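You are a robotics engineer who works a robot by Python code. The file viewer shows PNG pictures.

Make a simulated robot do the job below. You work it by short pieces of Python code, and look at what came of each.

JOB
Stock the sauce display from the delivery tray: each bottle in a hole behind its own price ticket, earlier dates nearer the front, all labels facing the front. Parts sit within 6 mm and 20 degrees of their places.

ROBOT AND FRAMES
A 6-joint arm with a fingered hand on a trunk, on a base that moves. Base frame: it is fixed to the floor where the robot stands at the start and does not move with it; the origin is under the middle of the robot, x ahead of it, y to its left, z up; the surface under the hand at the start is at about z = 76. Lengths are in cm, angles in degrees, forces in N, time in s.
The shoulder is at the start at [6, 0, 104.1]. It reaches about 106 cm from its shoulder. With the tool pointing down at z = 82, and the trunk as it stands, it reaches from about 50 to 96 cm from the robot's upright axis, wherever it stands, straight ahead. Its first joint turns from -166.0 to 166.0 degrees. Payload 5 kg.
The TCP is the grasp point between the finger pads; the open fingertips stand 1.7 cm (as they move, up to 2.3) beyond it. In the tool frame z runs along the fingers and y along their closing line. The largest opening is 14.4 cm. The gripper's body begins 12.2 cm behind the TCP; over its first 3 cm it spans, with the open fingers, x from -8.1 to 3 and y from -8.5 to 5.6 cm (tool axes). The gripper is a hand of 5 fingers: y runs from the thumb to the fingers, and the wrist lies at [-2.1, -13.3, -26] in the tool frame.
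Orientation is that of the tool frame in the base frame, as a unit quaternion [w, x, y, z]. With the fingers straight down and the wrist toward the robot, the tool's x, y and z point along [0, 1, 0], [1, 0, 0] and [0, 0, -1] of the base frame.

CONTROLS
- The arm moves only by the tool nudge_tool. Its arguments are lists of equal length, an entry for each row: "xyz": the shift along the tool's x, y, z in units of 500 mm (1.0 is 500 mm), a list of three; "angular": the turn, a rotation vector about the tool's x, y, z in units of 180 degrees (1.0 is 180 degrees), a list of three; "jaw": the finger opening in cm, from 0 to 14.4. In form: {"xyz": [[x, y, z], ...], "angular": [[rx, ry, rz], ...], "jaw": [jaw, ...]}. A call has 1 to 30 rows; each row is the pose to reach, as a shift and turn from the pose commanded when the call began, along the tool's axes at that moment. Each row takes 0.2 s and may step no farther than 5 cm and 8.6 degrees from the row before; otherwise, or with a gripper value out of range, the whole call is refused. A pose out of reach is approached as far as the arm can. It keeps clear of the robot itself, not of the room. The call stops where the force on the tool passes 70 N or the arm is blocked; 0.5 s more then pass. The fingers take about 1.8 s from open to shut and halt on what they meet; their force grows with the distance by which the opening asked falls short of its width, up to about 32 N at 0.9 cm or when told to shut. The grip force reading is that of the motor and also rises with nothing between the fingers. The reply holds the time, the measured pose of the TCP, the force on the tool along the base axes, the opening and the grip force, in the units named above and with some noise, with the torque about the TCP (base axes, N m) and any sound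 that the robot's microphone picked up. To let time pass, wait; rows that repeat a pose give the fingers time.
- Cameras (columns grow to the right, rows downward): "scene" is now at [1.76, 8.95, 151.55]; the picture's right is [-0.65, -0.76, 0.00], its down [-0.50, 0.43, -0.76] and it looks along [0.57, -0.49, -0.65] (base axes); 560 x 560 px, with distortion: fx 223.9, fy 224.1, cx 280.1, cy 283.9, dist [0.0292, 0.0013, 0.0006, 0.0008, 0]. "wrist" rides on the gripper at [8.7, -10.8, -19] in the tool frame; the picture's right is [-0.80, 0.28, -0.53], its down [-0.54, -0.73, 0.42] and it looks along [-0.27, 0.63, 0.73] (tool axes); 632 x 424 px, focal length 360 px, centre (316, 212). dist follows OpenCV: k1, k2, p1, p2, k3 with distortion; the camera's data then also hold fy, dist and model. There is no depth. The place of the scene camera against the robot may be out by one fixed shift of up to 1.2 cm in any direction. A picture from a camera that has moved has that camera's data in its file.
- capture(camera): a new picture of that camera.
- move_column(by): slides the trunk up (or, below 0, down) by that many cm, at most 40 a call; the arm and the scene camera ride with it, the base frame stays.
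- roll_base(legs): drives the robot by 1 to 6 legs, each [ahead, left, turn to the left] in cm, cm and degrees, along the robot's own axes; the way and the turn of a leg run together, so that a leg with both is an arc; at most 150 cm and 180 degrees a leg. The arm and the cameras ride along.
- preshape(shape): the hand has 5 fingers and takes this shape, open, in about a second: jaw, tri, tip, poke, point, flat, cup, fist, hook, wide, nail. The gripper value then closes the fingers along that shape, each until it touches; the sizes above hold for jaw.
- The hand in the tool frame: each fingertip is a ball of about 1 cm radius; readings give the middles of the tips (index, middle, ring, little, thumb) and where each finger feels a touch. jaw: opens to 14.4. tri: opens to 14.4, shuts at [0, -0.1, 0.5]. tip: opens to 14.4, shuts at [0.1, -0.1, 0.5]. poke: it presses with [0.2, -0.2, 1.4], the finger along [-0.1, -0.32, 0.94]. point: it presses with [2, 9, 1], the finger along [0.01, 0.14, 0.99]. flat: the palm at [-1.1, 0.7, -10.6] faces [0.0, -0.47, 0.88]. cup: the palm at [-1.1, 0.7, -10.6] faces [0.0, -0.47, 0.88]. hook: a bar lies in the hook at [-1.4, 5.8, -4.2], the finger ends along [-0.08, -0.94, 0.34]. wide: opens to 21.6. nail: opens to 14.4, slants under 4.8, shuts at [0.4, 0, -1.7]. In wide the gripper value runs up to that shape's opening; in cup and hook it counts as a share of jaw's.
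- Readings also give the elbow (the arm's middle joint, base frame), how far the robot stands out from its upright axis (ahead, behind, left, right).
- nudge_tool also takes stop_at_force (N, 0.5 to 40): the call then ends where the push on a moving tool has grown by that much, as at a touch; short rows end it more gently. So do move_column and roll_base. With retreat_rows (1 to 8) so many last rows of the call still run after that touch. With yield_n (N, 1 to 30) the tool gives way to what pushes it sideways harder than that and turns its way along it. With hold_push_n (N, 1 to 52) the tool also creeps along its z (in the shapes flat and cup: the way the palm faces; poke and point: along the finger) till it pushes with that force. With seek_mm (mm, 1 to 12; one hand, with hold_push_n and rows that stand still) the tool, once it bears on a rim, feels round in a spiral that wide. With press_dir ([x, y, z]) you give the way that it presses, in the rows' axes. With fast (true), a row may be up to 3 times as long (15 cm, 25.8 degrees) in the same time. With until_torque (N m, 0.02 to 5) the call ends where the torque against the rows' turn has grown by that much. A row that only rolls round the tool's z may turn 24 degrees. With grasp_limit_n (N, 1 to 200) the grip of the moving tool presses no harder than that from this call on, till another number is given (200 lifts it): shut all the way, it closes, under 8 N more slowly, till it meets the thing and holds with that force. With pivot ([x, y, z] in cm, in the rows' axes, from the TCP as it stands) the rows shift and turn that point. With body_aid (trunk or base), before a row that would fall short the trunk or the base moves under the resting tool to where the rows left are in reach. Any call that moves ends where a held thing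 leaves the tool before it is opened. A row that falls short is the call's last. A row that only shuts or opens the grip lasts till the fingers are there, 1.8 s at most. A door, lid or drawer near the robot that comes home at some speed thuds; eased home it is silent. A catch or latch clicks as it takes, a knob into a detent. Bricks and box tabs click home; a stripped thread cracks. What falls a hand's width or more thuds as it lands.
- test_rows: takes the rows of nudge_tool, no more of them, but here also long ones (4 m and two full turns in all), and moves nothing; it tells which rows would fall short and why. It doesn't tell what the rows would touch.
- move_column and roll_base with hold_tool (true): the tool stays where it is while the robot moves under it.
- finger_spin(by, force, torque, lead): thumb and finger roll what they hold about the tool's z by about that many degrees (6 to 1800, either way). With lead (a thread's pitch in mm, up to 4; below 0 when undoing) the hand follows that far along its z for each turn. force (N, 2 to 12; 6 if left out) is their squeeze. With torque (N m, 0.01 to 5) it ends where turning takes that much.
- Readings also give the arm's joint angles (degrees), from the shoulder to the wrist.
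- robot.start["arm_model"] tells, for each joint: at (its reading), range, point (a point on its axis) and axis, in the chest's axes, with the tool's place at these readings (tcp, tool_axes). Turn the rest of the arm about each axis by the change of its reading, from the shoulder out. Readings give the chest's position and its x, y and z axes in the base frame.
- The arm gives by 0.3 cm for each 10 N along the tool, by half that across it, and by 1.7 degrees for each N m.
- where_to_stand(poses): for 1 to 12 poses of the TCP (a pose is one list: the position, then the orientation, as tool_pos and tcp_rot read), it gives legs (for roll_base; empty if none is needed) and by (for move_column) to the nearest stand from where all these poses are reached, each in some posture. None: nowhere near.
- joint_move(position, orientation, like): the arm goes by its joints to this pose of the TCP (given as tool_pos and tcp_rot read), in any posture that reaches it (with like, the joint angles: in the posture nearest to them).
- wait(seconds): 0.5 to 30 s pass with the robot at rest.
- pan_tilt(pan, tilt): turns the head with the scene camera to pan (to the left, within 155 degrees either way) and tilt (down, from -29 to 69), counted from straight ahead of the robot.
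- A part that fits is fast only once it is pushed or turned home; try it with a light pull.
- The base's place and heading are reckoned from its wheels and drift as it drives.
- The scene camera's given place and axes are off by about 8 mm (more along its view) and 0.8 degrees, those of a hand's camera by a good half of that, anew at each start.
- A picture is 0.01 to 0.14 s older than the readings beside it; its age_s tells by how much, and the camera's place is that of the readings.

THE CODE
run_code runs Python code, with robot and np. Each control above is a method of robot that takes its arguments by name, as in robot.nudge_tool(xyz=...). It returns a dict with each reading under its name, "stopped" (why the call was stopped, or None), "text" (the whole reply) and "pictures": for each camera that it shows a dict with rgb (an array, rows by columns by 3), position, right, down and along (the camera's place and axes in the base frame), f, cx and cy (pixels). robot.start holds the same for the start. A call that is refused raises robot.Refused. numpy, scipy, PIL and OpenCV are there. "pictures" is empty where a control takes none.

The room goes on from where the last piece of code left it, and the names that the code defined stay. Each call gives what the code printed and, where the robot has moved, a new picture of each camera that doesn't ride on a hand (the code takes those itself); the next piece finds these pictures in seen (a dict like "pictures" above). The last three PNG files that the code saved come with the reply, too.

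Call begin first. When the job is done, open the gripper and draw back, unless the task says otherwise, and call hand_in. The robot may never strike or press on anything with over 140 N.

Request:
begin()

```text
The code runs in /workdir/runs/start0.
t: 0.0
tool_pos: [47.28, -25.56, 122.96]
tcp_rot: [0.0, 0.707, 0.707, 0.0]
wrist_force: [-0.9, -0.4, -0.4]
ft_torque: [0.0, 0.0, -0.01]
grip_width: 14.4
gripper_force: 0.0
shape: jaw
fingertips: [[0.91, 8.08, 0.47], [-1.59, 8.31, 0.69], [-3.9, 8.29, -0.03], [-6.03, 8.02, -2.62], [-0.05, -8.35, 0.35]]
joint angles: [44.7, -7.8, 0.0, 90.2, 2.0, 84.8, -71.9]
elbow: [5.34, 0.37, 139.61]
trunk travel left (down, up): [-45.0, 14.0]
robot x, y, heading: [0.17, -0.16, -0.2]
stands out: [58.0, 31.9, 31.9, 34.4]
chest position: [0.02, -0.17, 104.01]
chest axes: [[1.0, 0.0, -0.0004], [0.0, 1.0, 0.0002], [0.0004, -0.0002, 1.0]]
head pan, tilt: [-40.5, 40.8]
at 0 s; pictures: scene
```

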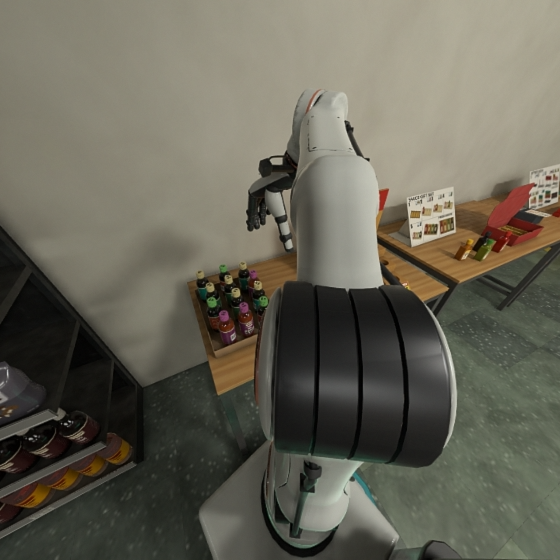

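```python
from PIL import Image
import json
s=robot.start
for k,v in s.items():
    if k not in('pictures',): print(k, v)
print({k:(v if k!='rgb' else v.shape) for k,v in s['pictures']['scene'].items()})
r=robot.capture(camera='wrist')
print(r['text'])
p=r['pictures']['wrist']
print({k:(v if k!='rgb' else v.shape) for k,v in p.items()})
Image.fromarray(p['rgb']).resize((1264,848),Image.LANCZOS).save('w.png')
Image.fromarray(s['pictures']['scene']['rgb']).resize((1120,1120),Image.LANCZOS).save('s.png')
```

```text
stopped None
text t: 0.0
tool_pos: [47.28, -25.56, 122.96]
tcp_rot: [0.0, 0.707, 0.707, 0.0]
wrist_force: [-0.9, -0.4, -0.4]
ft_torque: [0.0, 0.0, -0.01]
grip_width: 14.4
gripper_force: 0.0
shape: jaw
fingertips: [[0.91, 8.08, 0.47], [-1.59, 8.31, 0.69], [-3.9, 8.29, -0.03], [-6.03, 8.02, -2.62], [-0.05, -8.35, 0.35]]
joint angles: [44.7, -7.8, 0.0, 90.2, 2.0, 84.8, -71.9]
elbow: [5.34, 0.37, 139.61]
trunk travel left (down, up): [-45.0, 14.0]
robot x, y, heading: [0.17, -0.16, -0.2]
stands out: [58.0, 31.9, 31.9, 34.4]
chest position: [0.02, -0.17, 104.01]
chest axes: [[1.0, 0.0, -0.0004], [0.0, 1.0, 0.0002], [0.0004, -0.0002, 1.0]]
head pan, tilt: [-40.5, 40.8]
t 0.0
tool_pos [47.28, -25.56, 122.96]
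tcp_rot [0.0, 0.707, 0.707, 0.0]
wrist_force [-0.9, -0.4, -0.4]
ft_torque [0.0, 0.0, -0.01]
grip_width 14.4
gripper_force 0.0
shape jaw
fingertips [[0.91, 8.08, 0.47], [-1.59, 8.31, 0.69], [-3.9, 8.29, -0.03], [-6.03, 8.02, -2.62], [-0.05, -8.35, 0.35]]
joint angles [44.7, -7.8, 0.0, 90.2, 2.0, 84.8, -71.9]
elbow [5.34, 0.37, 139.61]
trunk travel left (down, up) [-45.0, 14.0]
robot x, y, heading [0.17, -0.16, -0.2]
stands out [58.0, 31.9, 31.9, 34.4]
chest position [0.02, -0.17, 104.01]
chest axes [[1.0, 0.0, -0.0004], [0.0, 1.0, 0.0002], [0.0004, -0.0002, 1.0]]
head pan, tilt [-40.5, 40.8]
arm_model {'at': [44.69, -7.79, 0.0, 90.15, 1.96, 84.81, -71.87], 'range': [[-164.0, 164.0], [-84.0, 118.0], [0.0, 0.0], [2.0, 147.0], [-164.0, 164.0], [-164.0, 164.0], [-172.0, 172.0]], 'point': [[5.97, 0.02, -17.14], [5.96, 0.02, 0.03], [4.94, 1.03, 10.54], [5.3, 0.67, 35.6], [14.18, -8.12, 41.23], [33.83, -27.56, 44.95], [38.05, -27.56, 39.36]], 'axis': [[0.0004, -0.0002, -1.0], [0.7033, 0.7109, 0.0001], [0.0, 0.0, 0.0], [0.7033, 0.7109, 0.0001], [0.7045, -0.697, 0.1332], [0.9582, 0.2693, 0.0961], [0.6021, -0.0002, -0.7984]], 'slides': [False, False, False, False, False, False, False], 'tcp': [47.18, -25.44, 18.93], 'tool_axes': [[0.0001, 1.0, -0.0002], [1.0, -0.0001, 0.0004], [0.0004, -0.0002, -1.0]]}
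{'position': array([  1.76,   8.95, 151.55]), 'right': array([-6.500e-01, -7.599e-01,  1.000e-04]), 'down': array([-0.4971,  0.4251, -0.7564]), 'along': array([ 0.5748, -0.4917, -0.6541]), 'f': 223.9, 'cx': 280.1, 'cy': 283.9, 'fy': 224.1, 'dist': array([0.0292, 0.0013, 0.0006, 0.0008, 0.    ]), 'model': 'radial', 'age_s': 0.116, 'rgb': (560, 560, 3)}
taken
{'position': array([ 36.42, -16.98, 142.  ]), 'right': array([ 0.2838, -0.7968,  0.5334]), 'down': array([-0.7252, -0.5423, -0.4243]), 'along': array([ 0.6273, -0.2665, -0.7318]), 'f': 360.1, 'cx': 316.0, 'cy': 212.0, 'age_s': 0.13, 'rgb': (424, 632, 3)}
at 0 s; pictures: w.png, s.png
```

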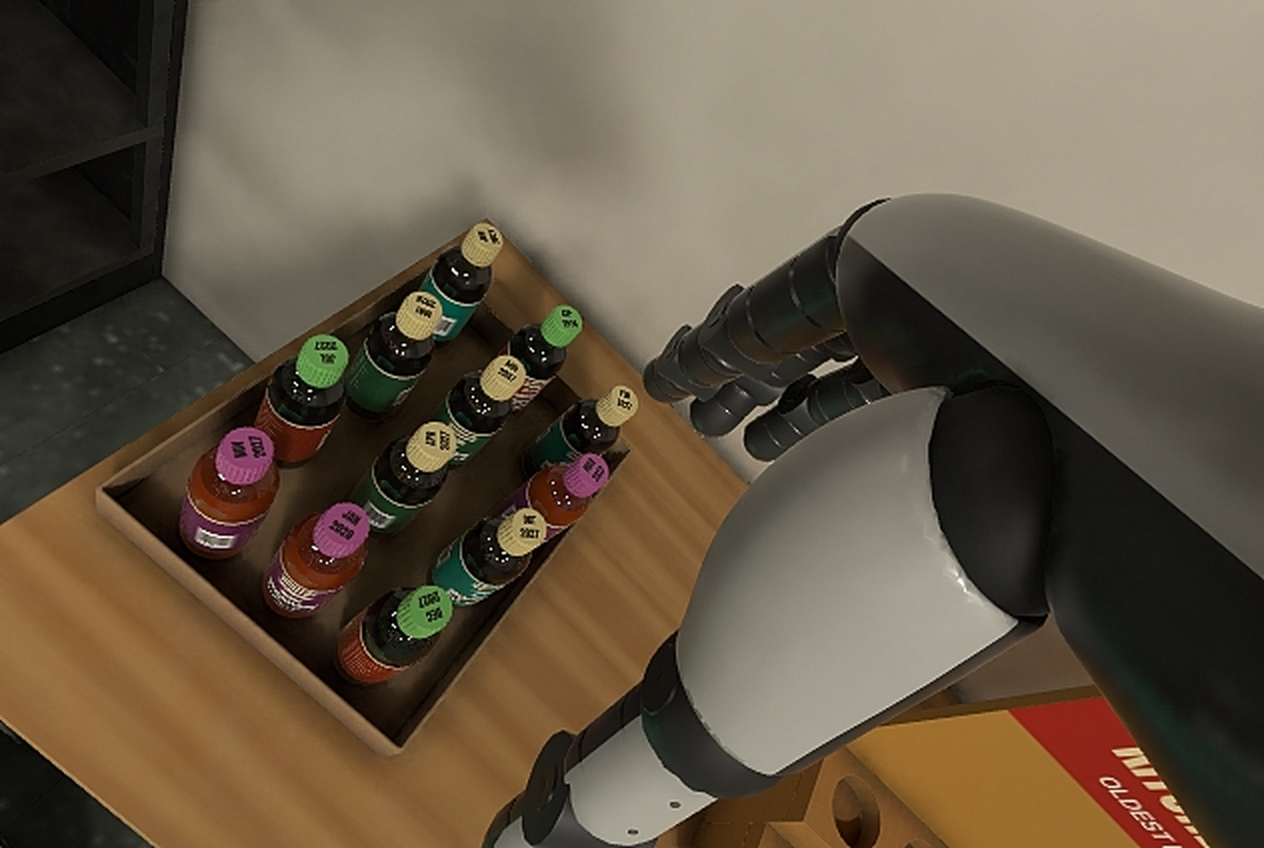

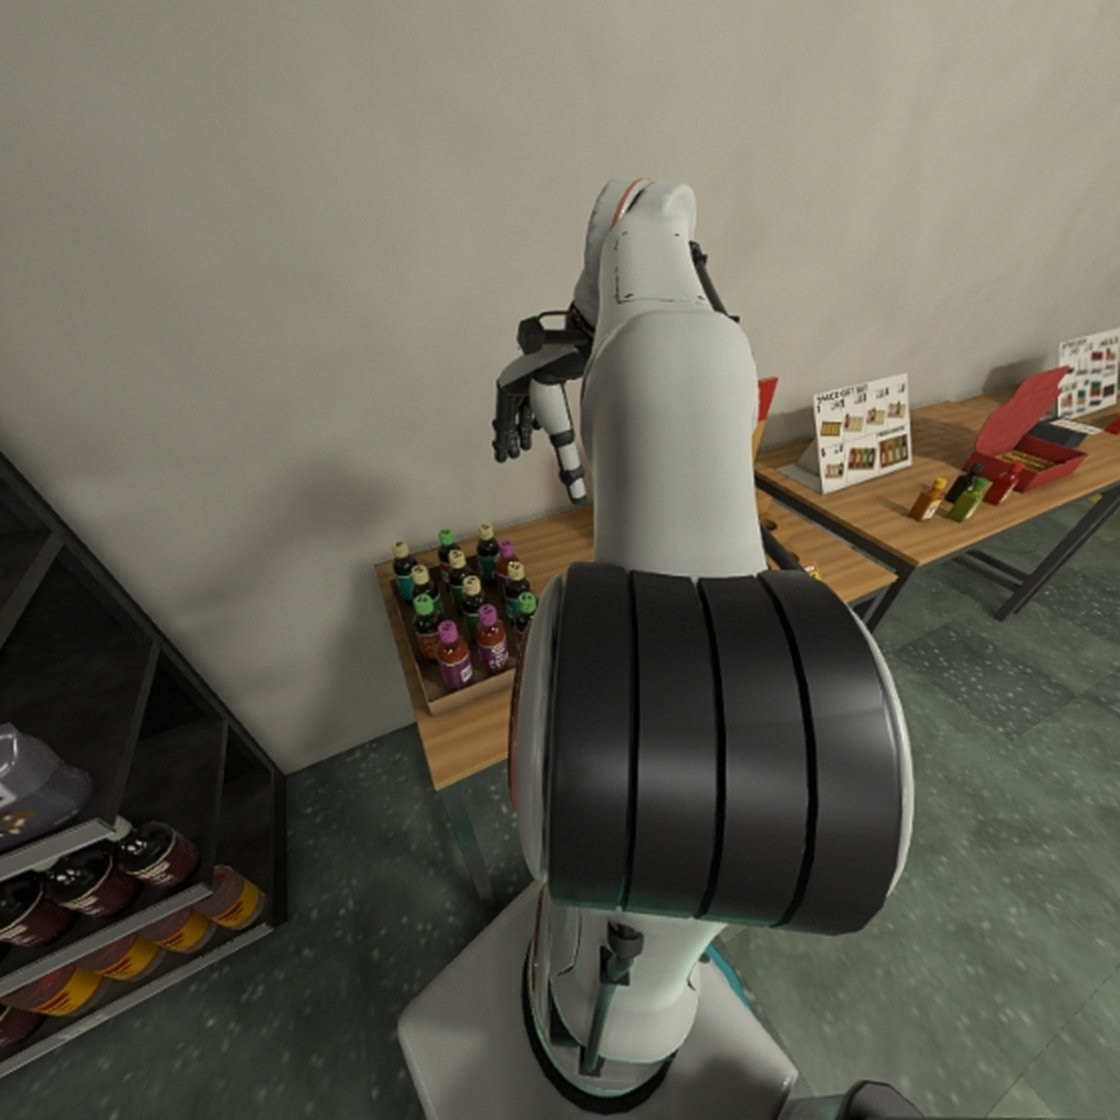

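```python
import cv2, time, pickle
from scipy.spatial.transform import Rotation as Rot
from PIL import ImageDraw
np.set_printoptions(precision=2,suppress=True,linewidth=150)
def q2R(q): return Rot.from_quat([q[1],q[2],q[3],q[0]]).as_matrix()
def R2q(R):
    q=Rot.from_matrix(R).as_quat(); return [float(q[3]),float(q[0]),float(q[1]),float(q[2])]
def camR(p): return np.array([p['right'],p['down'],p['along']]).T
def ray(p,u,v):
    if 'dist' in p and p['dist'] is not None:
        K=np.array([[p['f'],0,p['cx']],[0,p.get('fy',p['f']),p['cy']],[0,0,1.]])
        x,y=cv2.undistortPoints(np.array([[[u,v]]],float),K,np.array(p['dist'],float))[0,0]
    else: x,y=(u-p['cx'])/p['f'],(v-p['cy'])/p['f']
    d=camR(p)@np.array([x,y,1.]); return np.array(p['position'],float),d/np.linalg.norm(d)
def onz(p,u,v,z):
    o,d=ray(p,u,v); return o+d*(z-o[2])/d[2]
def proj(p,X):
    X=np.atleast_2d(np.array(X,float)); c=(X-p['position'])@camR(p)
    x=c[:,0]/c[:,2];y=c[:,1]/c[:,2]
    if 'dist' in p and p['dist'] is not None:
        k1,k2,p1,p2,k3=p['dist'];r2=x*x+y*y;f=1+k1*r2+k2*r2**2+k3*r2**3
        x,y=x*f+2*p1*x*y+p2*(r2+2*x*x),y*f+p1*(r2+2*y*y)+2*p2*x*y
    return np.stack([p['cx']+p['f']*x,p['cy']+p.get('fy',p['f'])*y],1)
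def tri(obs):
    A=np.zeros((3,3));b=np.zeros(3);rs=[]
    for p,u,v in obs:
        o,d=ray(p,u,v);M=np.eye(3)-np.outer(d,d);A+=M;b+=M@o;rs.append((M,o))
    X=np.linalg.solve(A,b); return X,[round(float(np.linalg.norm(M@(X-o))),2) for M,o in rs]
S0=robot.start['pictures']['scene']; W0=p
for n,(u,v) in dict(tFL=(436,788),tBL=(374,563),tFR=(897,577),tB=(590,505),t2=(918,566),t2b=(757,457)).items(): print(n,onz(S0,u/2,v/2,76))
for n,(u,v) in dict(BL=(487,218),F1=(0,722),F2=(158,848),L=(0,524),B=(750,484)).items(): print('w',n,onz(W0,u/2,v/2,76))
print(tri([(S0,448/2,628/2),(W0,248/2,449/2)]))
print(tri([(S0,401/2,545/2),(W0,486/2,236/2)]))
print(tri([(S0,486/2,527/2),(W0,621/2,401/2)]))
print(tri([(S0,428/2,703/2),(W0,98/2,488/2)]))
print(tri([(S0,374/2,563/2),(W0,487/2,218/2)]))
print('wall floor',onz(S0,288/2,775/2,0),onz(S0,400/2,730/2,0))
print('rack',onz(S0,285/2,920/2,0),onz(S0,0/2,1070/2,0))
```

```text
tFL [39.58  3.34 76.  ]
tBL [101.09 -12.29  76.  ]
tFR [  11.33 -109.01   76.  ]
tB [ 84.62 -73.99  76.  ]
t2 [   9.64 -117.43   76.  ]
t2b [  68.45 -140.61   76.  ]
w BL [107.91 -12.47  76.  ]
w F1 [40.17 -6.98 76.  ]
w F2 [ 37.09 -20.02  76.  ]
w L [50.97  1.76 76.  ]
w B [ 95.98 -59.92  76.  ]
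(array([ 58.59, -10.67,  88.94]), [1.25, 1.25])
(array([ 88.36, -15.27,  89.59]), [2.0, 2.0])
(array([ 85.14, -36.04,  85.71]), [1.34, 1.34])
(array([55.33, -2.34, 76.54]), [1.17, 1.17])
(array([109.9 , -13.09,  71.63]), [2.03, 2.03])
wall floor [113.82  32.68   0.  ] [104.45  -2.35   0.  ]
rack [73.64 44.32  0.  ] [87.49 96.63  0.  ]
at 0 s; pictures: none, as the robot has not moved
```

```python
ST={'r':robot.start,'jaw':14.4}
LOG=[]
def upd(r):
    if 'tool_pos' in r: ST['r']=r
    return r
def pose(r=None):
    r=r or ST['r']; return np.array(r['tool_pos'],float),q2R(r['tcp_rot'])
def Rz(a): return Rot.from_euler('z',a,degrees=True).as_matrix()
def Rx(a): return Rot.from_euler('x',a,degrees=True).as_matrix()
def Ry(a): return Rot.from_euler('y',a,degrees=True).as_matrix()
RD=np.array([[0,1,0],[1,0,0],[0,0,-1.]]).T
def down(yaw,pitch=0,roll=0):
    # pitch>0: fingers swing forward (away from wrist side)
    return Rz(yaw)@Ry(-pitch)@Rx(roll)@RD
def mkrows(wps,step=4.0,astep=7.0,jaw=None):
    P0,R0=pose();P,R=P0,R0;xyz=[];ang=[]
    for (P1,R1) in wps:
        P1=np.array(P1,float); rv=Rot.from_matrix(R.T@R1).as_rotvec()
        n=max(1,int(np.ceil(max(np.linalg.norm(P1-P)/step,np.degrees(np.linalg.norm(rv))/astep))))
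        for i in range(1,n+1):
            Pi=P+(P1-P)*i/n;Ri=R@Rot.from_rotvec(rv*i/n).as_matrix()
            xyz.append((R0.T@(Pi-P0)/50).tolist());ang.append((Rot.from_matrix(R0.T@Ri).as_rotvec()/np.pi).tolist())
        P,R=P1,R1
    j=ST['jaw'] if jaw is None else jaw
    return dict(xyz=xyz,angular=ang,jaw=[j]*len(xyz))
def brief(r):
    P,R=pose(r)
    print('t',r['t'],'P',P,'yaw %.1f'%np.degrees(np.arctan2(R[1,1],R[0,1])),'z',R[:,2],'F',r['wrist_force'],'w',r['grip_width'],'gf',r['gripper_force'],'J',r['joint angles'],'stop',r['stopped'])
def go(P,R=None,jaw=None,step=4.0,astep=7.0,quiet=False,**kw):
    if R is None: R=pose()[1]
    if jaw is not None: ST['jaw']=jaw
    while True:
        rows=mkrows([(P,R)],step,astep);n=len(rows['xyz'])
        if n>30: rows={k:v[:30] for k,v in rows.items()}
        r=upd(robot.nudge_tool(**rows,**kw))
        if n<=30 or r['stopped']: break
    if not quiet or r['stopped']: brief(r)
    return r
def test(wps):
    rows=mkrows(wps,step=1000,astep=90)
    return robot.test_rows(**rows)
PICS=[]
def cap(cam='wrist',save=None,scale=2):
    r=robot.capture(camera=cam);p=r['pictures'][cam]
    if 'tool_pos' in r: upd(r)
    p=dict(p);p['tp'],p['tR']=pose();p['cam']=cam;p['id']=len(PICS);p['J']=ST['r']['joint angles'];PICS.append(p)
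    if save:
        im=Image.fromarray(p['rgb']);im.resize((int(im.width*scale),int(im.height*scale)),Image.LANCZOS).save(save)
    return p
print(r.keys())
t=test([((30,-55,125),down(0))]);print(t)
```

```text
dict_keys(['stopped', 'text', 'taken', 'pictures'])
{'stopped': None, 'text': 'every row is in reach\nfingertips at the last pose, as now bent (base frame): [[38.0, -54.0, 124.5], [38.1, -56.5, 124.4], [38.2, -58.8, 125.0], [37.9, -61.0, 127.6], [21.6, -54.9, 124.7]]', 'every row is in reach': '', 'fingertips at the last pose, as now bent (base frame)': [[38.0, -54.0, 124.5], [38.1, -56.5, 124.4], [38.2, -58.8, 125.0], [37.9, -61.0, 127.6], [21.6, -54.9, 124.7]], 'pictures': {}}
at 0 s; pictures: scene
```

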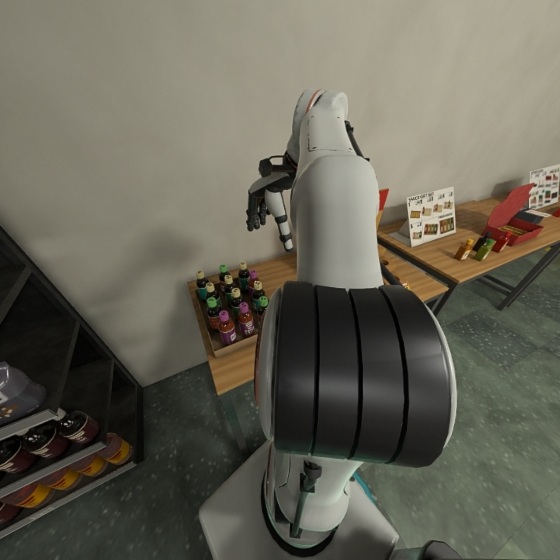

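```python
W0=cap('wrist')
go((28,-52,125),down(-20))
p=cap('wrist','w.png')
```

```text
t 2.9 P [ 28.21 -51.87 125.25] yaw -19.8 z [ 0.  0. -1.] F [-0.5, 0.6, -0.2] w 14.4 gf 0.1 J [79.6, 11.8, 0.0, 64.6, 0.2, 101.0, -88.9] stop None
at 3 s; pictures: scene, w.png
```

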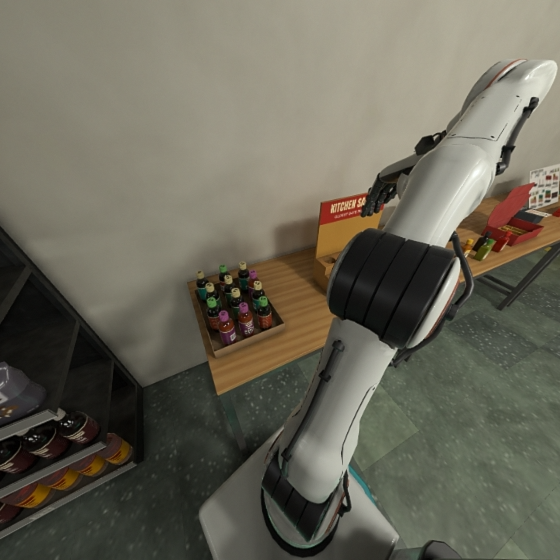

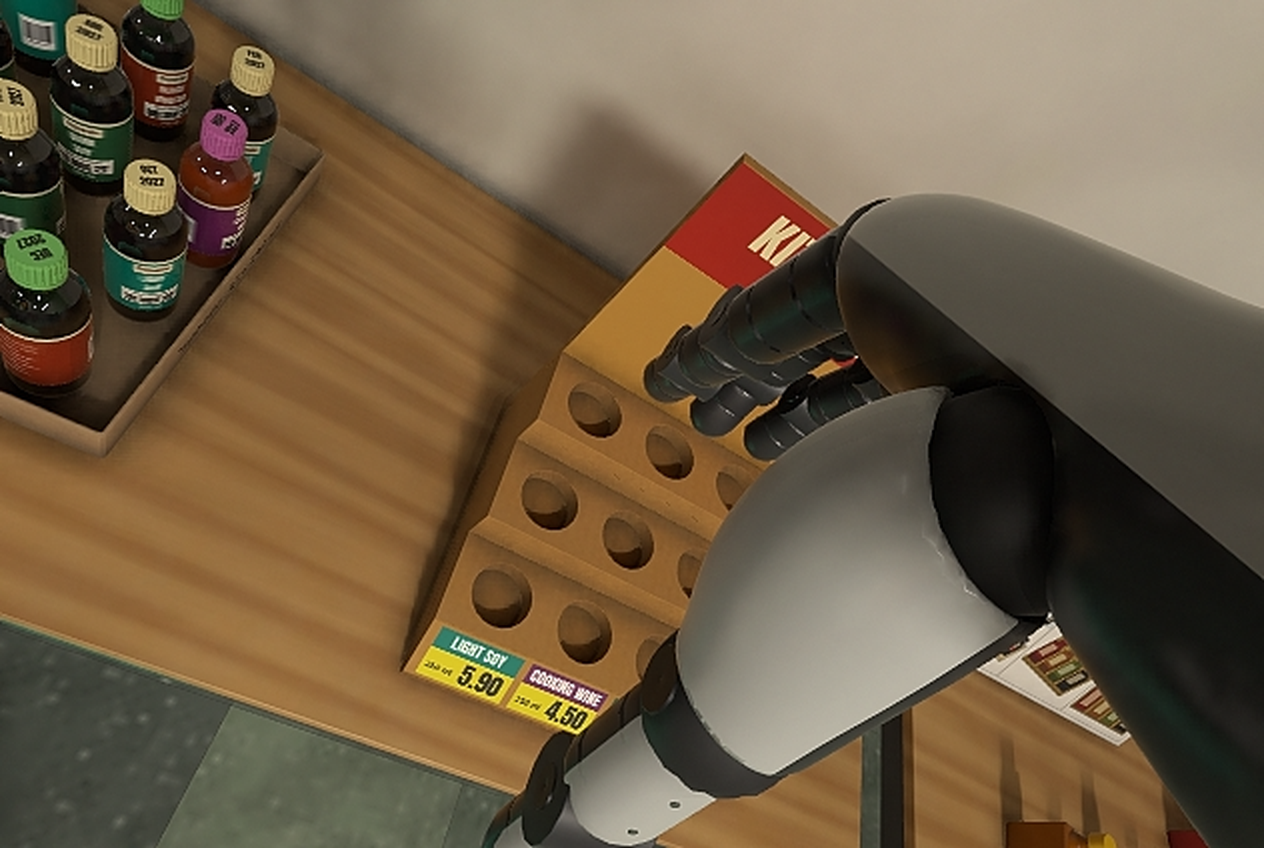

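```python
P1=p
go((18,-72,125),down(-35))
p=cap('wrist','w.png');P2=p
for n,(u,v) in dict(E1=(0,612),E2=(520,790),DFL=(402,668),B1=(240,15),B2=(622,278),tr=(105,455)).items(): print(n,onz(P1,u/2,v/2,76))
```

```text
t 4.7 P [ 20.68 -66.06 124.75] yaw -30.8 z [ 0.  0. -1.] F [0.7, -0.5, 0.4] w 14.36 gf 0.0 J [88.0, 47.0, 0.0, 10.2, -11.7, 123.0, -88.3] stop None
E1 [ 35.23 -29.14  76.  ]
E2 [ 24.77 -70.9   76.  ]
DFL [ 34.32 -58.5   76.  ]
B1 [107.33 -27.36  76.  ]
B2 [ 91.08 -81.58  76.  ]
tr [ 48.63 -31.46  76.  ]
at 5 s; pictures: scene, w.png
```

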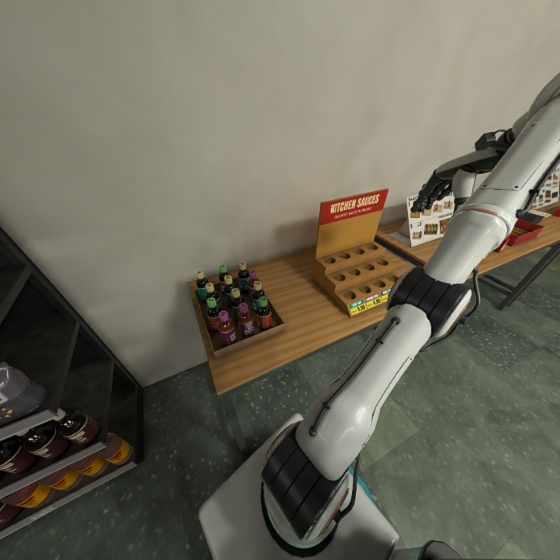

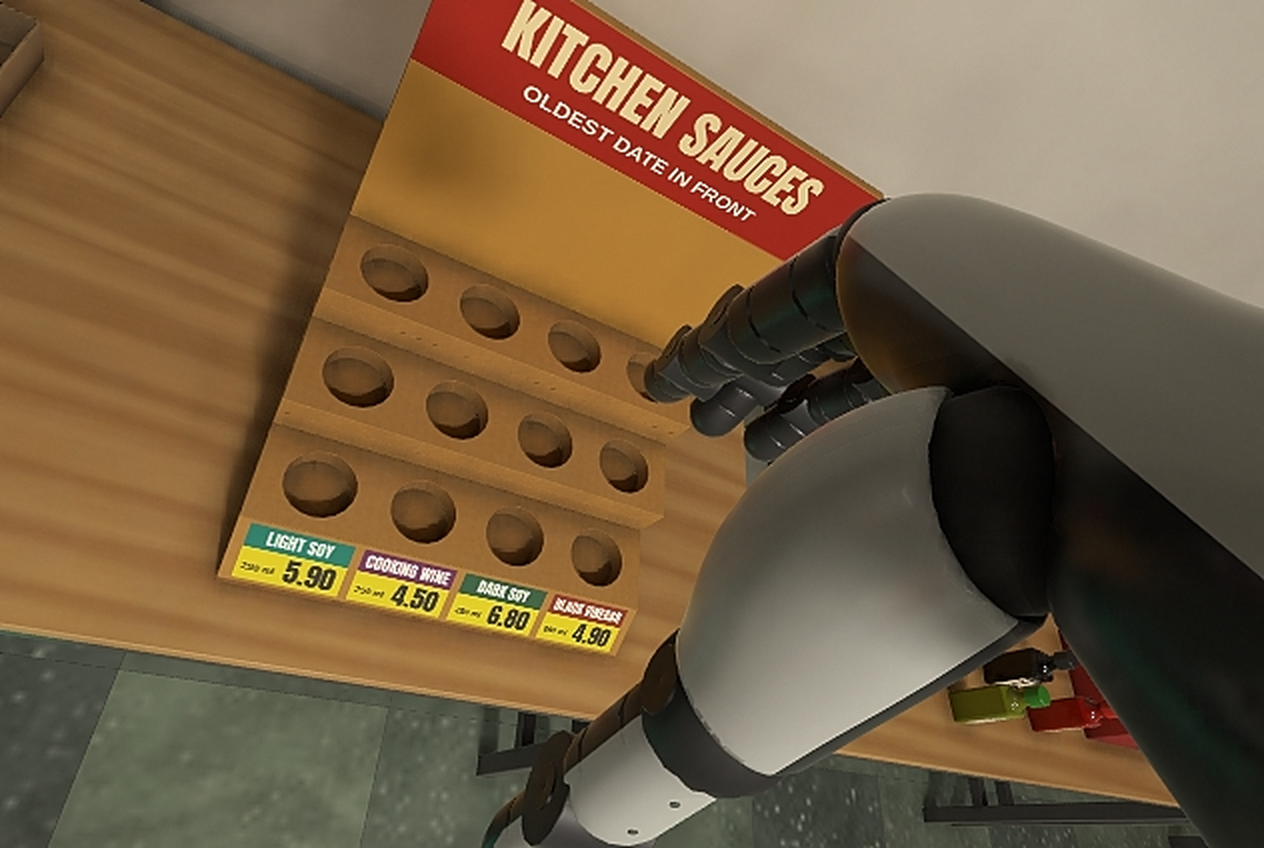

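```python
print(ST['r']['text'])
pr={'h00':((501,596),(320,485)),'h01':((584,632),(423,511)),'h10':((549,500),(358,376)),'h11':((628,540),(457,409)),'h20':((594,409),(394,272)),'h21':((669,452),(489,311)),'FL':((402,668),(219,575)),'back':((563,352),(351,212)),'red':((664,244),(412,58)),'trayBR':((325,155),(40,22))}
for n,(a,b) in pr.items(): print(n,tri([(P1,a[0]/2,a[1]/2),(P2,b[0]/2,b[1]/2)]))
print(tri([(P1,745/2,153/2),(seen['scene'],321,203)]))
for n,(u,v) in dict(E1=(0,622),E2=(620,722),E3=(1175,805),DFL=(219,575),DFR=(615,655)).items(): print(n,onz(P2,u/2,v/2,76))
AM=robot.start['arm_model']
def fk_chest(J,allpts=False):
    T=np.eye(4);pts=[]
    for i in range(7):
        a=np.array(AM['axis'][i]);p0=np.array(AM['point'][i])
        pts.append((T@np.r_[p0,1])[:3])
        if i==2: continue
        Rr=Rot.from_rotvec(a/np.linalg.norm(a)*np.radians(J[i]-AM['at'][i])).as_matrix()
        M=np.eye(4);M[:3,:3]=Rr;M[:3,3]=p0-Rr@p0;T=T@M
    P=(T@np.r_[AM['tcp'],1])[:3];R=T[:3,:3]@np.array(AM['tool_axes']).T
    return (P,R,pts) if allpts else (P,R)
rr=ST['r'];P,R=fk_chest(rr['joint angles']);C=np.array(rr['chest axes']).T
print(C@P+rr['chest position'],rr['tool_pos'])
```

```text
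t: 4.7
tool_pos: [20.68, -66.06, 124.75]
tcp_rot: [0.001, 0.869, 0.494, 0.002]
wrist_force: [0.7, -0.5, 0.4]
ft_torque: [0.01, -0.01, 0.03]
grip_width: 14.36
gripper_force: 0.0
shape: jaw
fingertips: [[0.91, 8.08, 0.47], [-1.59, 8.31, 0.69], [-3.9, 8.29, -0.03], [-6.1, 7.98, -2.65], [-0.05, -8.35, 0.35]]
joint angles: [88.0, 47.0, 0.0, 10.2, -11.7, 123.0, -88.3]
elbow: [6.87, -28.59, 125.57]
out of reach, approached as far as the arm can: row 5 (row 5: the arm is stretched; short by 3.0 cm and 2.0 degrees)
joints allow a turn about the tool's z of: [0.0, 0.0]
trunk travel left (down, up): [-45.0, 14.0]
robot x, y, heading: [0.17, -0.16, -0.2]
stands out: [31.9, 31.9, 31.9, 76.8]
chest position: [0.01, -0.19, 104.14]
chest axes: [[1.0, 0.0, 0.0002], [0.0, 1.0, 0.0016], [-0.0002, -0.0016, 1.0]]
head pan, tilt: [-40.5, 40.8]
h00 (array([ 40.89, -65.55,  80.61]), [0.03, 0.03])
h01 (array([ 38.6 , -74.45,  80.92]), [0.06, 0.06])
h10 (array([ 49.43, -67.64,  85.58]), [0.05, 0.05])
h11 (array([ 47.  , -76.48,  85.89]), [0.07, 0.07])
h20 (array([ 57.95, -69.72,  90.33]), [0.03, 0.03])
h21 (array([ 55.47, -78.55,  90.56]), [0.04, 0.04])
FL (array([ 34.49, -58.7 ,  75.28]), [0.03, 0.03])
back (array([ 63.43, -65.95,  90.5 ]), [0.12, 0.12])
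red (array([ 63.76, -66.18, 107.99]), [0.04, 0.04])
trayBR (array([ 86.49, -40.48,  80.35]), [0.03, 0.03])
(array([ 63.85, -66.57, 116.43]), [1.93, 1.93])
E1 [ 31.22 -45.18  76.  ]
E2 [ 18.22 -95.46  76.  ]
E3 [  -8.3  -202.11   76.  ]
DFL [ 34.33 -58.66  76.  ]
DFR [ 24.84 -96.08  76.  ]
[ 20.69 -66.05 124.86] [20.68, -66.06, 124.75]
at 5 s; pictures: none, as the robot has not moved
```

```python
from scipy.optimize import least_squares
LO=np.array([r_[0] for r_ in AM['range']]);HI=np.array([r_[1] for r_ in AM['range']]);IDX=[0,1,3,4,5,6]
def ik_chest(P,R,J0):
    def f(x):
        J=np.zeros(7);J[IDX]=x;p_,r_=fk_chest(J)
        return np.r_[p_-P,30*Rot.from_matrix(r_.T@R).as_rotvec()]
    s_=least_squares(f,np.array(J0,float)[IDX],method='lm',max_nfev=150)
    J=np.zeros(7);J[IDX]=s_.x;return J,np.linalg.norm(s_.fun)
J0=[20,10,0,80,0,80,-70]
def sweep(P,base,zc=118):
    Pc=np.array(P,float)-[base[0],base[1],zc]
    az=np.degrees(np.arctan2(Pc[1],Pc[0]-6));out=[]
    Jc,e=ik_chest(Pc,down(az),[-az,20,0,70,0,80,-120])
    for sg in(-1,1):
        J=Jc;last=None
        for d in range(0,200,15):
            J,e=ik_chest(Pc,down(az+sg*d),J)
            if e>0.05 or (J<LO-1e-6).any() or (J>HI+1e-6).any() or J[3]<20: break
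            last=az+sg*d
        out.append((None if last is None else round(last),np.round(J).astype(int).tolist()))
    return out
for base in[(8,-32),(15,-32)]:
    print(base)
    for n,P in dict(tFL=(60,5,90),tBL=(88,5,90),tBR=(88,-13,90),tFR=(60,-13,90),h00=(56,-53,92),h03=(56,-81,97),h20=(73.4,-53,107),h23=(73.4,-81,107)).items():
        print(n,sweep(P,base))
```

```text
(8, -32)
tFL [(39, [-41, 27, 0, 119, 257, 12, -249]), (234, [-43, 62, 0, 54, -143, -124, 34])]
tBL [(-33, [-36, 85, 0, 12, -66, 95, 61]), (72, [-17, 85, 0, 12, 13, 83, -102])]
tBR [(-76, [-24, 85, 0, 12, -74, 120, 74]), (89, [-5, 85, 0, 12, 3, 106, -136])]
tFR [(-68, [-37, 35, 0, 105, 167, -77, -16]), (217, [-27, 47, 0, 83, -153, -105, 25])]
h00 [(-117, [11, 29, 0, 110, 167, -77, -16]), (168, [21, 41, 0, 90, -154, -103, 25])]
h03 [(-199, [45, 75, 0, 20, -98, 180, 77]), (71, [55, 72, 0, 27, -31, 142, -194])]
h20 [(-154, [13, 61, 0, 33, -106, 180, 63]), (86, [28, 55, 0, 44, -19, 132, -175])]
h23 [(-115, [29, 73, 0, 12, -81, 124, 51]), (20, [50, 73, 0, 12, 1, 110, -118])]
(15, -32)
tFL [(-47, [-57, 39, 0, 97, 168, -80, -18]), (238, [-48, 53, 0, 72, -150, -112, 28])]
tBL [(-61, [-39, 85, 0, 12, -74, 119, 74]), (104, [-19, 85, 0, 12, 3, 106, -136])]
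tBR [(-104, [-24, 85, 0, 12, -80, 144, 83]), (121, [-8, 85, 0, 12, -18, 131, -173])]
tFR [(-64, [-43, 28, 0, 117, 165, -73, -13]), (221, [-32, 39, 0, 98, -157, -96, 22])]
h00 [(None, [35, 3, 0, 150, 163, 13, -173]), (None, [35, 3, 0, 150, 163, 13, -173])]
h03 [(-249, [56, 63, 0, 44, -46, 142, 139]), (66, [61, 57, 0, 53, -20, 123, -186])]
h20 [(-217, [23, 49, 0, 55, -51, 148, 134]), (83, [31, 40, 0, 69, -12, 118, -172])]
h23 [(-148, [34, 72, 0, 12, -97, 155, 55]), (47, [52, 72, 0, 12, -15, 135, -157])]
at 5 s; pictures: none, as the robot has not moved
```

```python
go((36,-38,125),down(-15))
go((48,-12,125),down(0))
r=upd(robot.move_column(by=12));brief(r)
r=upd(robot.roll_base(legs=[[0,0,-14.1],[0,-31,0]]));print(r['text'])
```

```text
t 8.0 P [ 36.11 -37.97 125.41] yaw -15.1 z [-0. -0. -1.] F [-0.5, 0.4, 0.0] w 14.36 gf 0.0 J [65.4, -5.1, 0.0, 84.0, 0.7, 92.1, -78.3] stop None
t 10.2 P [ 47.72 -12.04 124.71] yaw -0.2 z [-0.01  0.   -1.  ] F [-0.5, 0.3, -0.2] w 14.36 gf 0.0 J [26.3, -18.5, 0.0, 96.9, -6.9, 81.4, -51.0] stop None
t 12.2 P [ 47.85 -12.04 136.81] yaw 0.0 z [-0.  0. -1.] F [0.2, -1.1, 0.1] w 14.36 gf 0.0 J [26.5, -18.6, 0.0, 97.1, -6.3, 81.1, -51.1] stop None
t: 15.3
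tool_pos: [35.64, -53.78, 136.74]
tcp_rot: [-0.004, 0.789, 0.615, 0.0]
wrist_force: [0.3, -0.3, -0.2]
ft_torque: [-0.04, 0.04, -0.01]
grip_width: 14.36
gripper_force: 0.0
shape: jaw
fingertips: [[0.91, 8.08, 0.47], [-1.59, 8.31, 0.69], [-3.9, 8.29, -0.03], [-6.1, 7.98, -2.65], [-0.05, -8.35, 0.35]]
joint angles: [26.6, -18.5, 0.0, 97.1, -6.3, 81.3, -51.2]
elbow: [-7.89, -27.36, 151.03]
trunk travel left (down, up): [-57.0, 2.0]
robot x, y, heading: [-7.7, -30.62, -14.2]
stands out: [58.6, 31.9, 31.9, 31.9]
chest position: [-7.86, -30.55, 116.01]
chest axes: [[0.97, -0.2431, -0.0002], [0.2431, 0.97, -0.0006], [0.0004, 0.0005, 1.0]]
head pan, tilt: [-40.5, 40.8]
at 15 s; pictures: scene
```

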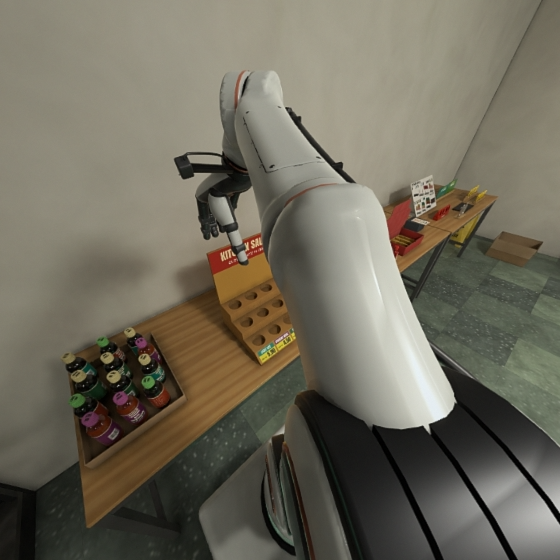

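```python
r=upd(robot.roll_base(legs=[[13,0,0]]));print(r['text'])
r=upd(robot.pan_tilt(pan=0,tilt=50))
```

```text
t: 16.9
tool_pos: [48.39, -56.74, 136.77]
tcp_rot: [-0.004, 0.787, 0.617, 0.0]
wrist_force: [0.7, 0.1, -0.7]
ft_torque: [-0.02, 0.04, -0.01]
grip_width: 14.36
gripper_force: 0.2
shape: jaw
fingertips: [[0.91, 8.08, 0.47], [-1.59, 8.31, 0.69], [-3.9, 8.29, -0.03], [-6.1, 7.98, -2.65], [-0.05, -8.35, 0.35]]
joint angles: [26.5, -18.5, 0.0, 97.1, -6.4, 81.3, -51.2]
elbow: [5.04, -30.41, 151.06]
trunk travel left (down, up): [-57.0, 2.0]
robot x, y, heading: [5.02, -33.75, -14.0]
stands out: [58.6, 31.9, 31.9, 31.9]
chest position: [4.85, -33.73, 116.06]
chest axes: [[0.9708, -0.2398, -0.0005], [0.2398, 0.9708, -0.0001], [0.0005, 0.0, 1.0]]
head pan, tilt: [-40.5, 40.8]
at 18 s; pictures: scene
```

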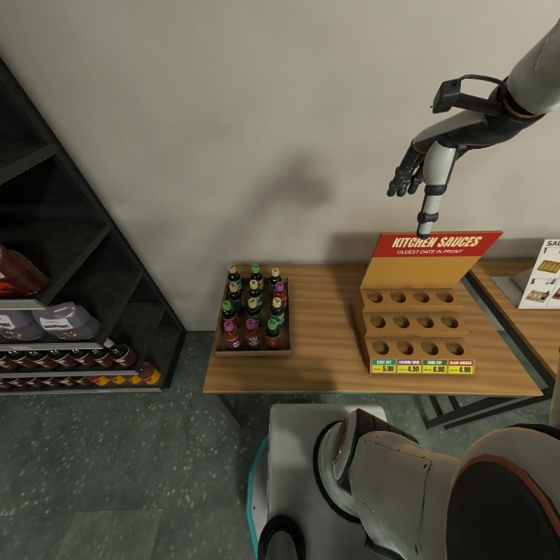

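```python
TR=Rz(14.2)
def pose(r=None):
    r=r or ST['r']; return TR@np.array(r['tool_pos'],float),TR@q2R(r['tcp_rot'])
def force(r=None):
    r=r or ST['r']; return TR@np.array(r['wrist_force'],float)
def toT(p):
    p=dict(p)
    for k in('position','right','down','along'): p[k]=TR@np.array(p[k],float)
    return p
def cap(cam='wrist',save=None,scale=2):
    r=robot.capture(camera=cam);p=toT(r['pictures'][cam])
    p['tp'],p['tR']=pose();p['cam']=cam;p['id']=len(PICS);p['J']=ST['r']['joint angles'];p['r']=ST['r'];PICS.append(p)
    if save: show(p,save,scale)
    return p
def show(p,save,scale=2):
    im=Image.fromarray(p['rgb']);im.resize((int(im.width*scale),int(im.height*scale)),Image.LANCZOS).save(save)
def brief(r):
    P,R=pose(r)
    print('t',r['t'],'P',P,'yaw %.1f'%np.degrees(np.arctan2(R[1,1],R[0,1])),'z',R[:,2],'F',force(r),'w',r['grip_width'],'gf',r['gripper_force'],'J',r['joint angles'],'stop',r['stopped'])
    for k in r:
        if any(w in k for w in('out of reach','sound','touch','heard')): print('   ',k,r[k])
def settle(n=2,**kw):
    return upd(robot.nudge_tool(xyz=[[0,0,0]]*n,angular=[[0,0,0]]*n,jaw=[ST['jaw']]*n,**kw))
PICS.clear()
brief(ST['r'])
print(test([((62,-25,120),down(15)),((62,-14,108),down(25))])['text'])
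go((62,-25,120),down(15))
go((60,-12,106),down(25));settle()
p=cap('wrist','w.png')
print(robot.capture(camera='wrist')['text'])
```

```text
t 18.3 P [ 60.8  -43.13 136.8 ] yaw 0.4 z [-0.01  0.   -1.  ] F [-1.    0.26 -0.2 ] w 14.36 gf 0.1 J [26.5, -18.5, 0.0, 97.1, -6.4, 81.3, -51.2] stop None
every row is in reach
fingertips at the last pose, as now bent (base frame): [[64.5, -26.6, 107.5], [65.0, -29.0, 107.4], [65.5, -31.2, 108.0], [65.7, -33.5, 110.7], [48.5, -30.5, 107.6]]
t 20.8 P [ 62.13 -25.29 119.92] yaw 15.1 z [ 0.  0. -1.] F [-0.56 -0.66 -0.2 ] w 14.36 gf 0.1 J [-0.9, -23.2, 0.0, 124.6, -0.8, 50.0, -33.2] stop None
t 22.4 P [ 59.93 -12.3  105.94] yaw 25.1 z [-0. -0. -1.] F [-0.34  0.12  0.5 ] w 14.36 gf 0.3 J [-21.1, -13.2, 0.0, 136.7, 0.2, 23.0, -14.3] stop None
taken
at 23 s; pictures: scene, w.png
```

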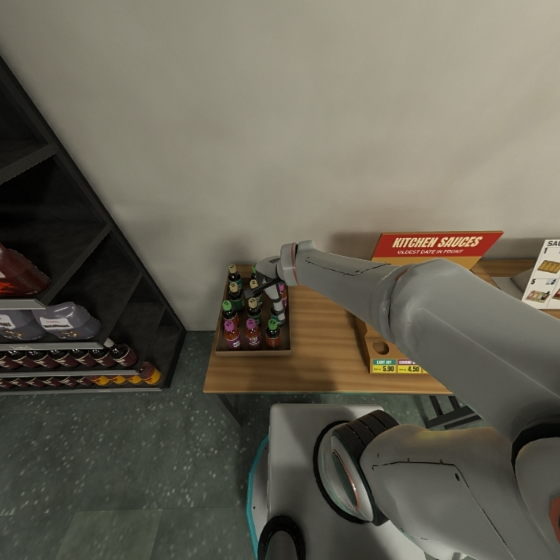

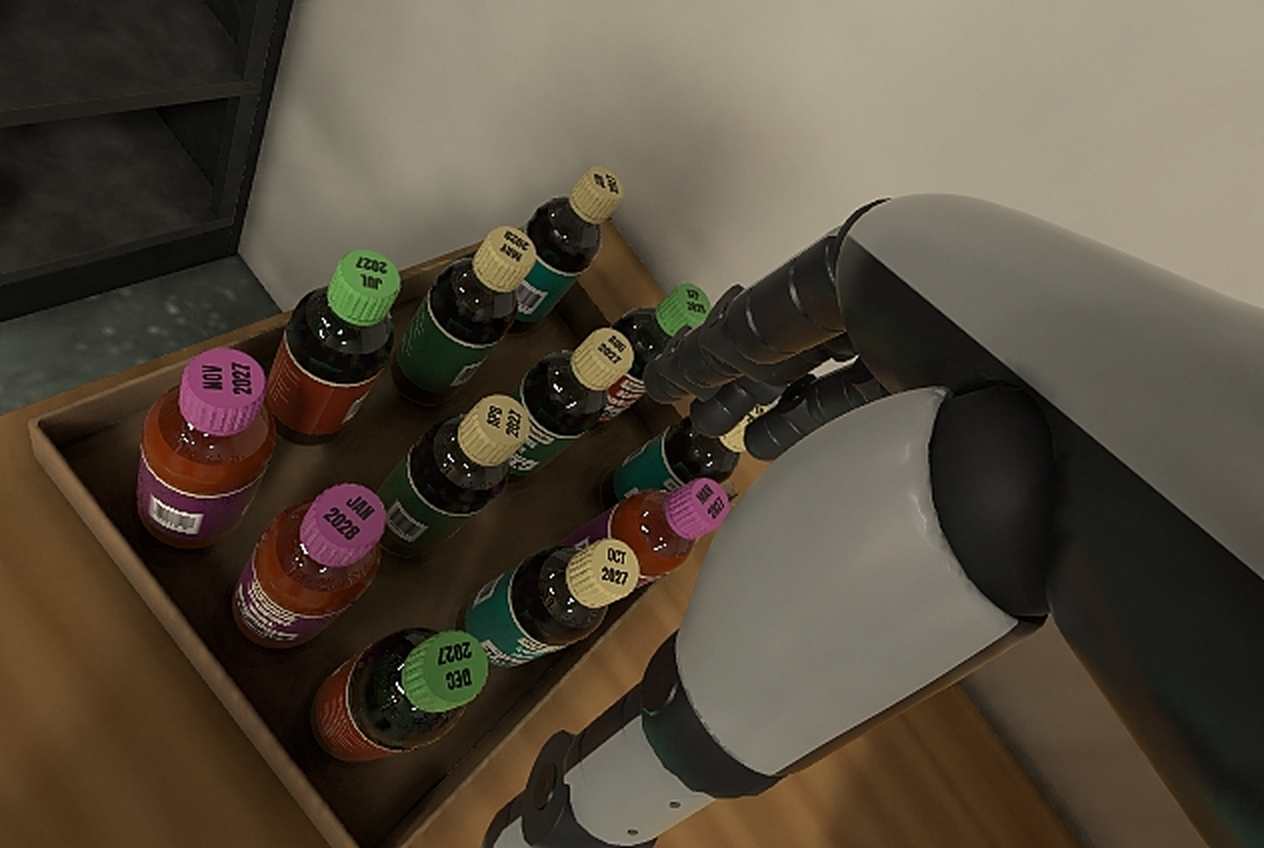

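```python
for i,(P,R) in enumerate([((72,-10,104),down(20,-8)),((80,-8,102),down(20,-18)),((82,-18,102),down(10,-18))]):
    print(test([(P,R)])['text'].split('\n')[0])
    go(P,R);settle();p=cap('wrist','w%d.png'%i)
```

```text
every row is in reach
t 24.7 P [ 71.99  -9.65 104.09] yaw 20.0 z [-0.13 -0.04 -0.99] F [-0.32  0.44  0.5 ] w 14.37 gf 0.1 J [-19.7, 11.0, 0.0, 110.8, -8.2, 33.6, -8.7] stop None
every row is in reach
t 26.3 P [ 79.88  -7.91 102.  ] yaw 19.9 z [-0.3  -0.11 -0.95] F [ 0.56 -0.58 -0.1 ] w 14.37 gf 0.1 J [-18.8, 31.2, 0.0, 83.2, -14.3, 54.9, -15.4] stop None
every row is in reach
t 27.8 P [ 81.99 -18.24 101.99] yaw 10.3 z [-0.3  -0.05 -0.95] F [ 0.39 -1.14  0.2 ] w 14.37 gf 0.0 J [-9.4, 29.5, 0.0, 85.6, -13.3, 53.4, -14.8] stop None
at 28 s; pictures: scene, w0.png, w1.png, w2.png
```

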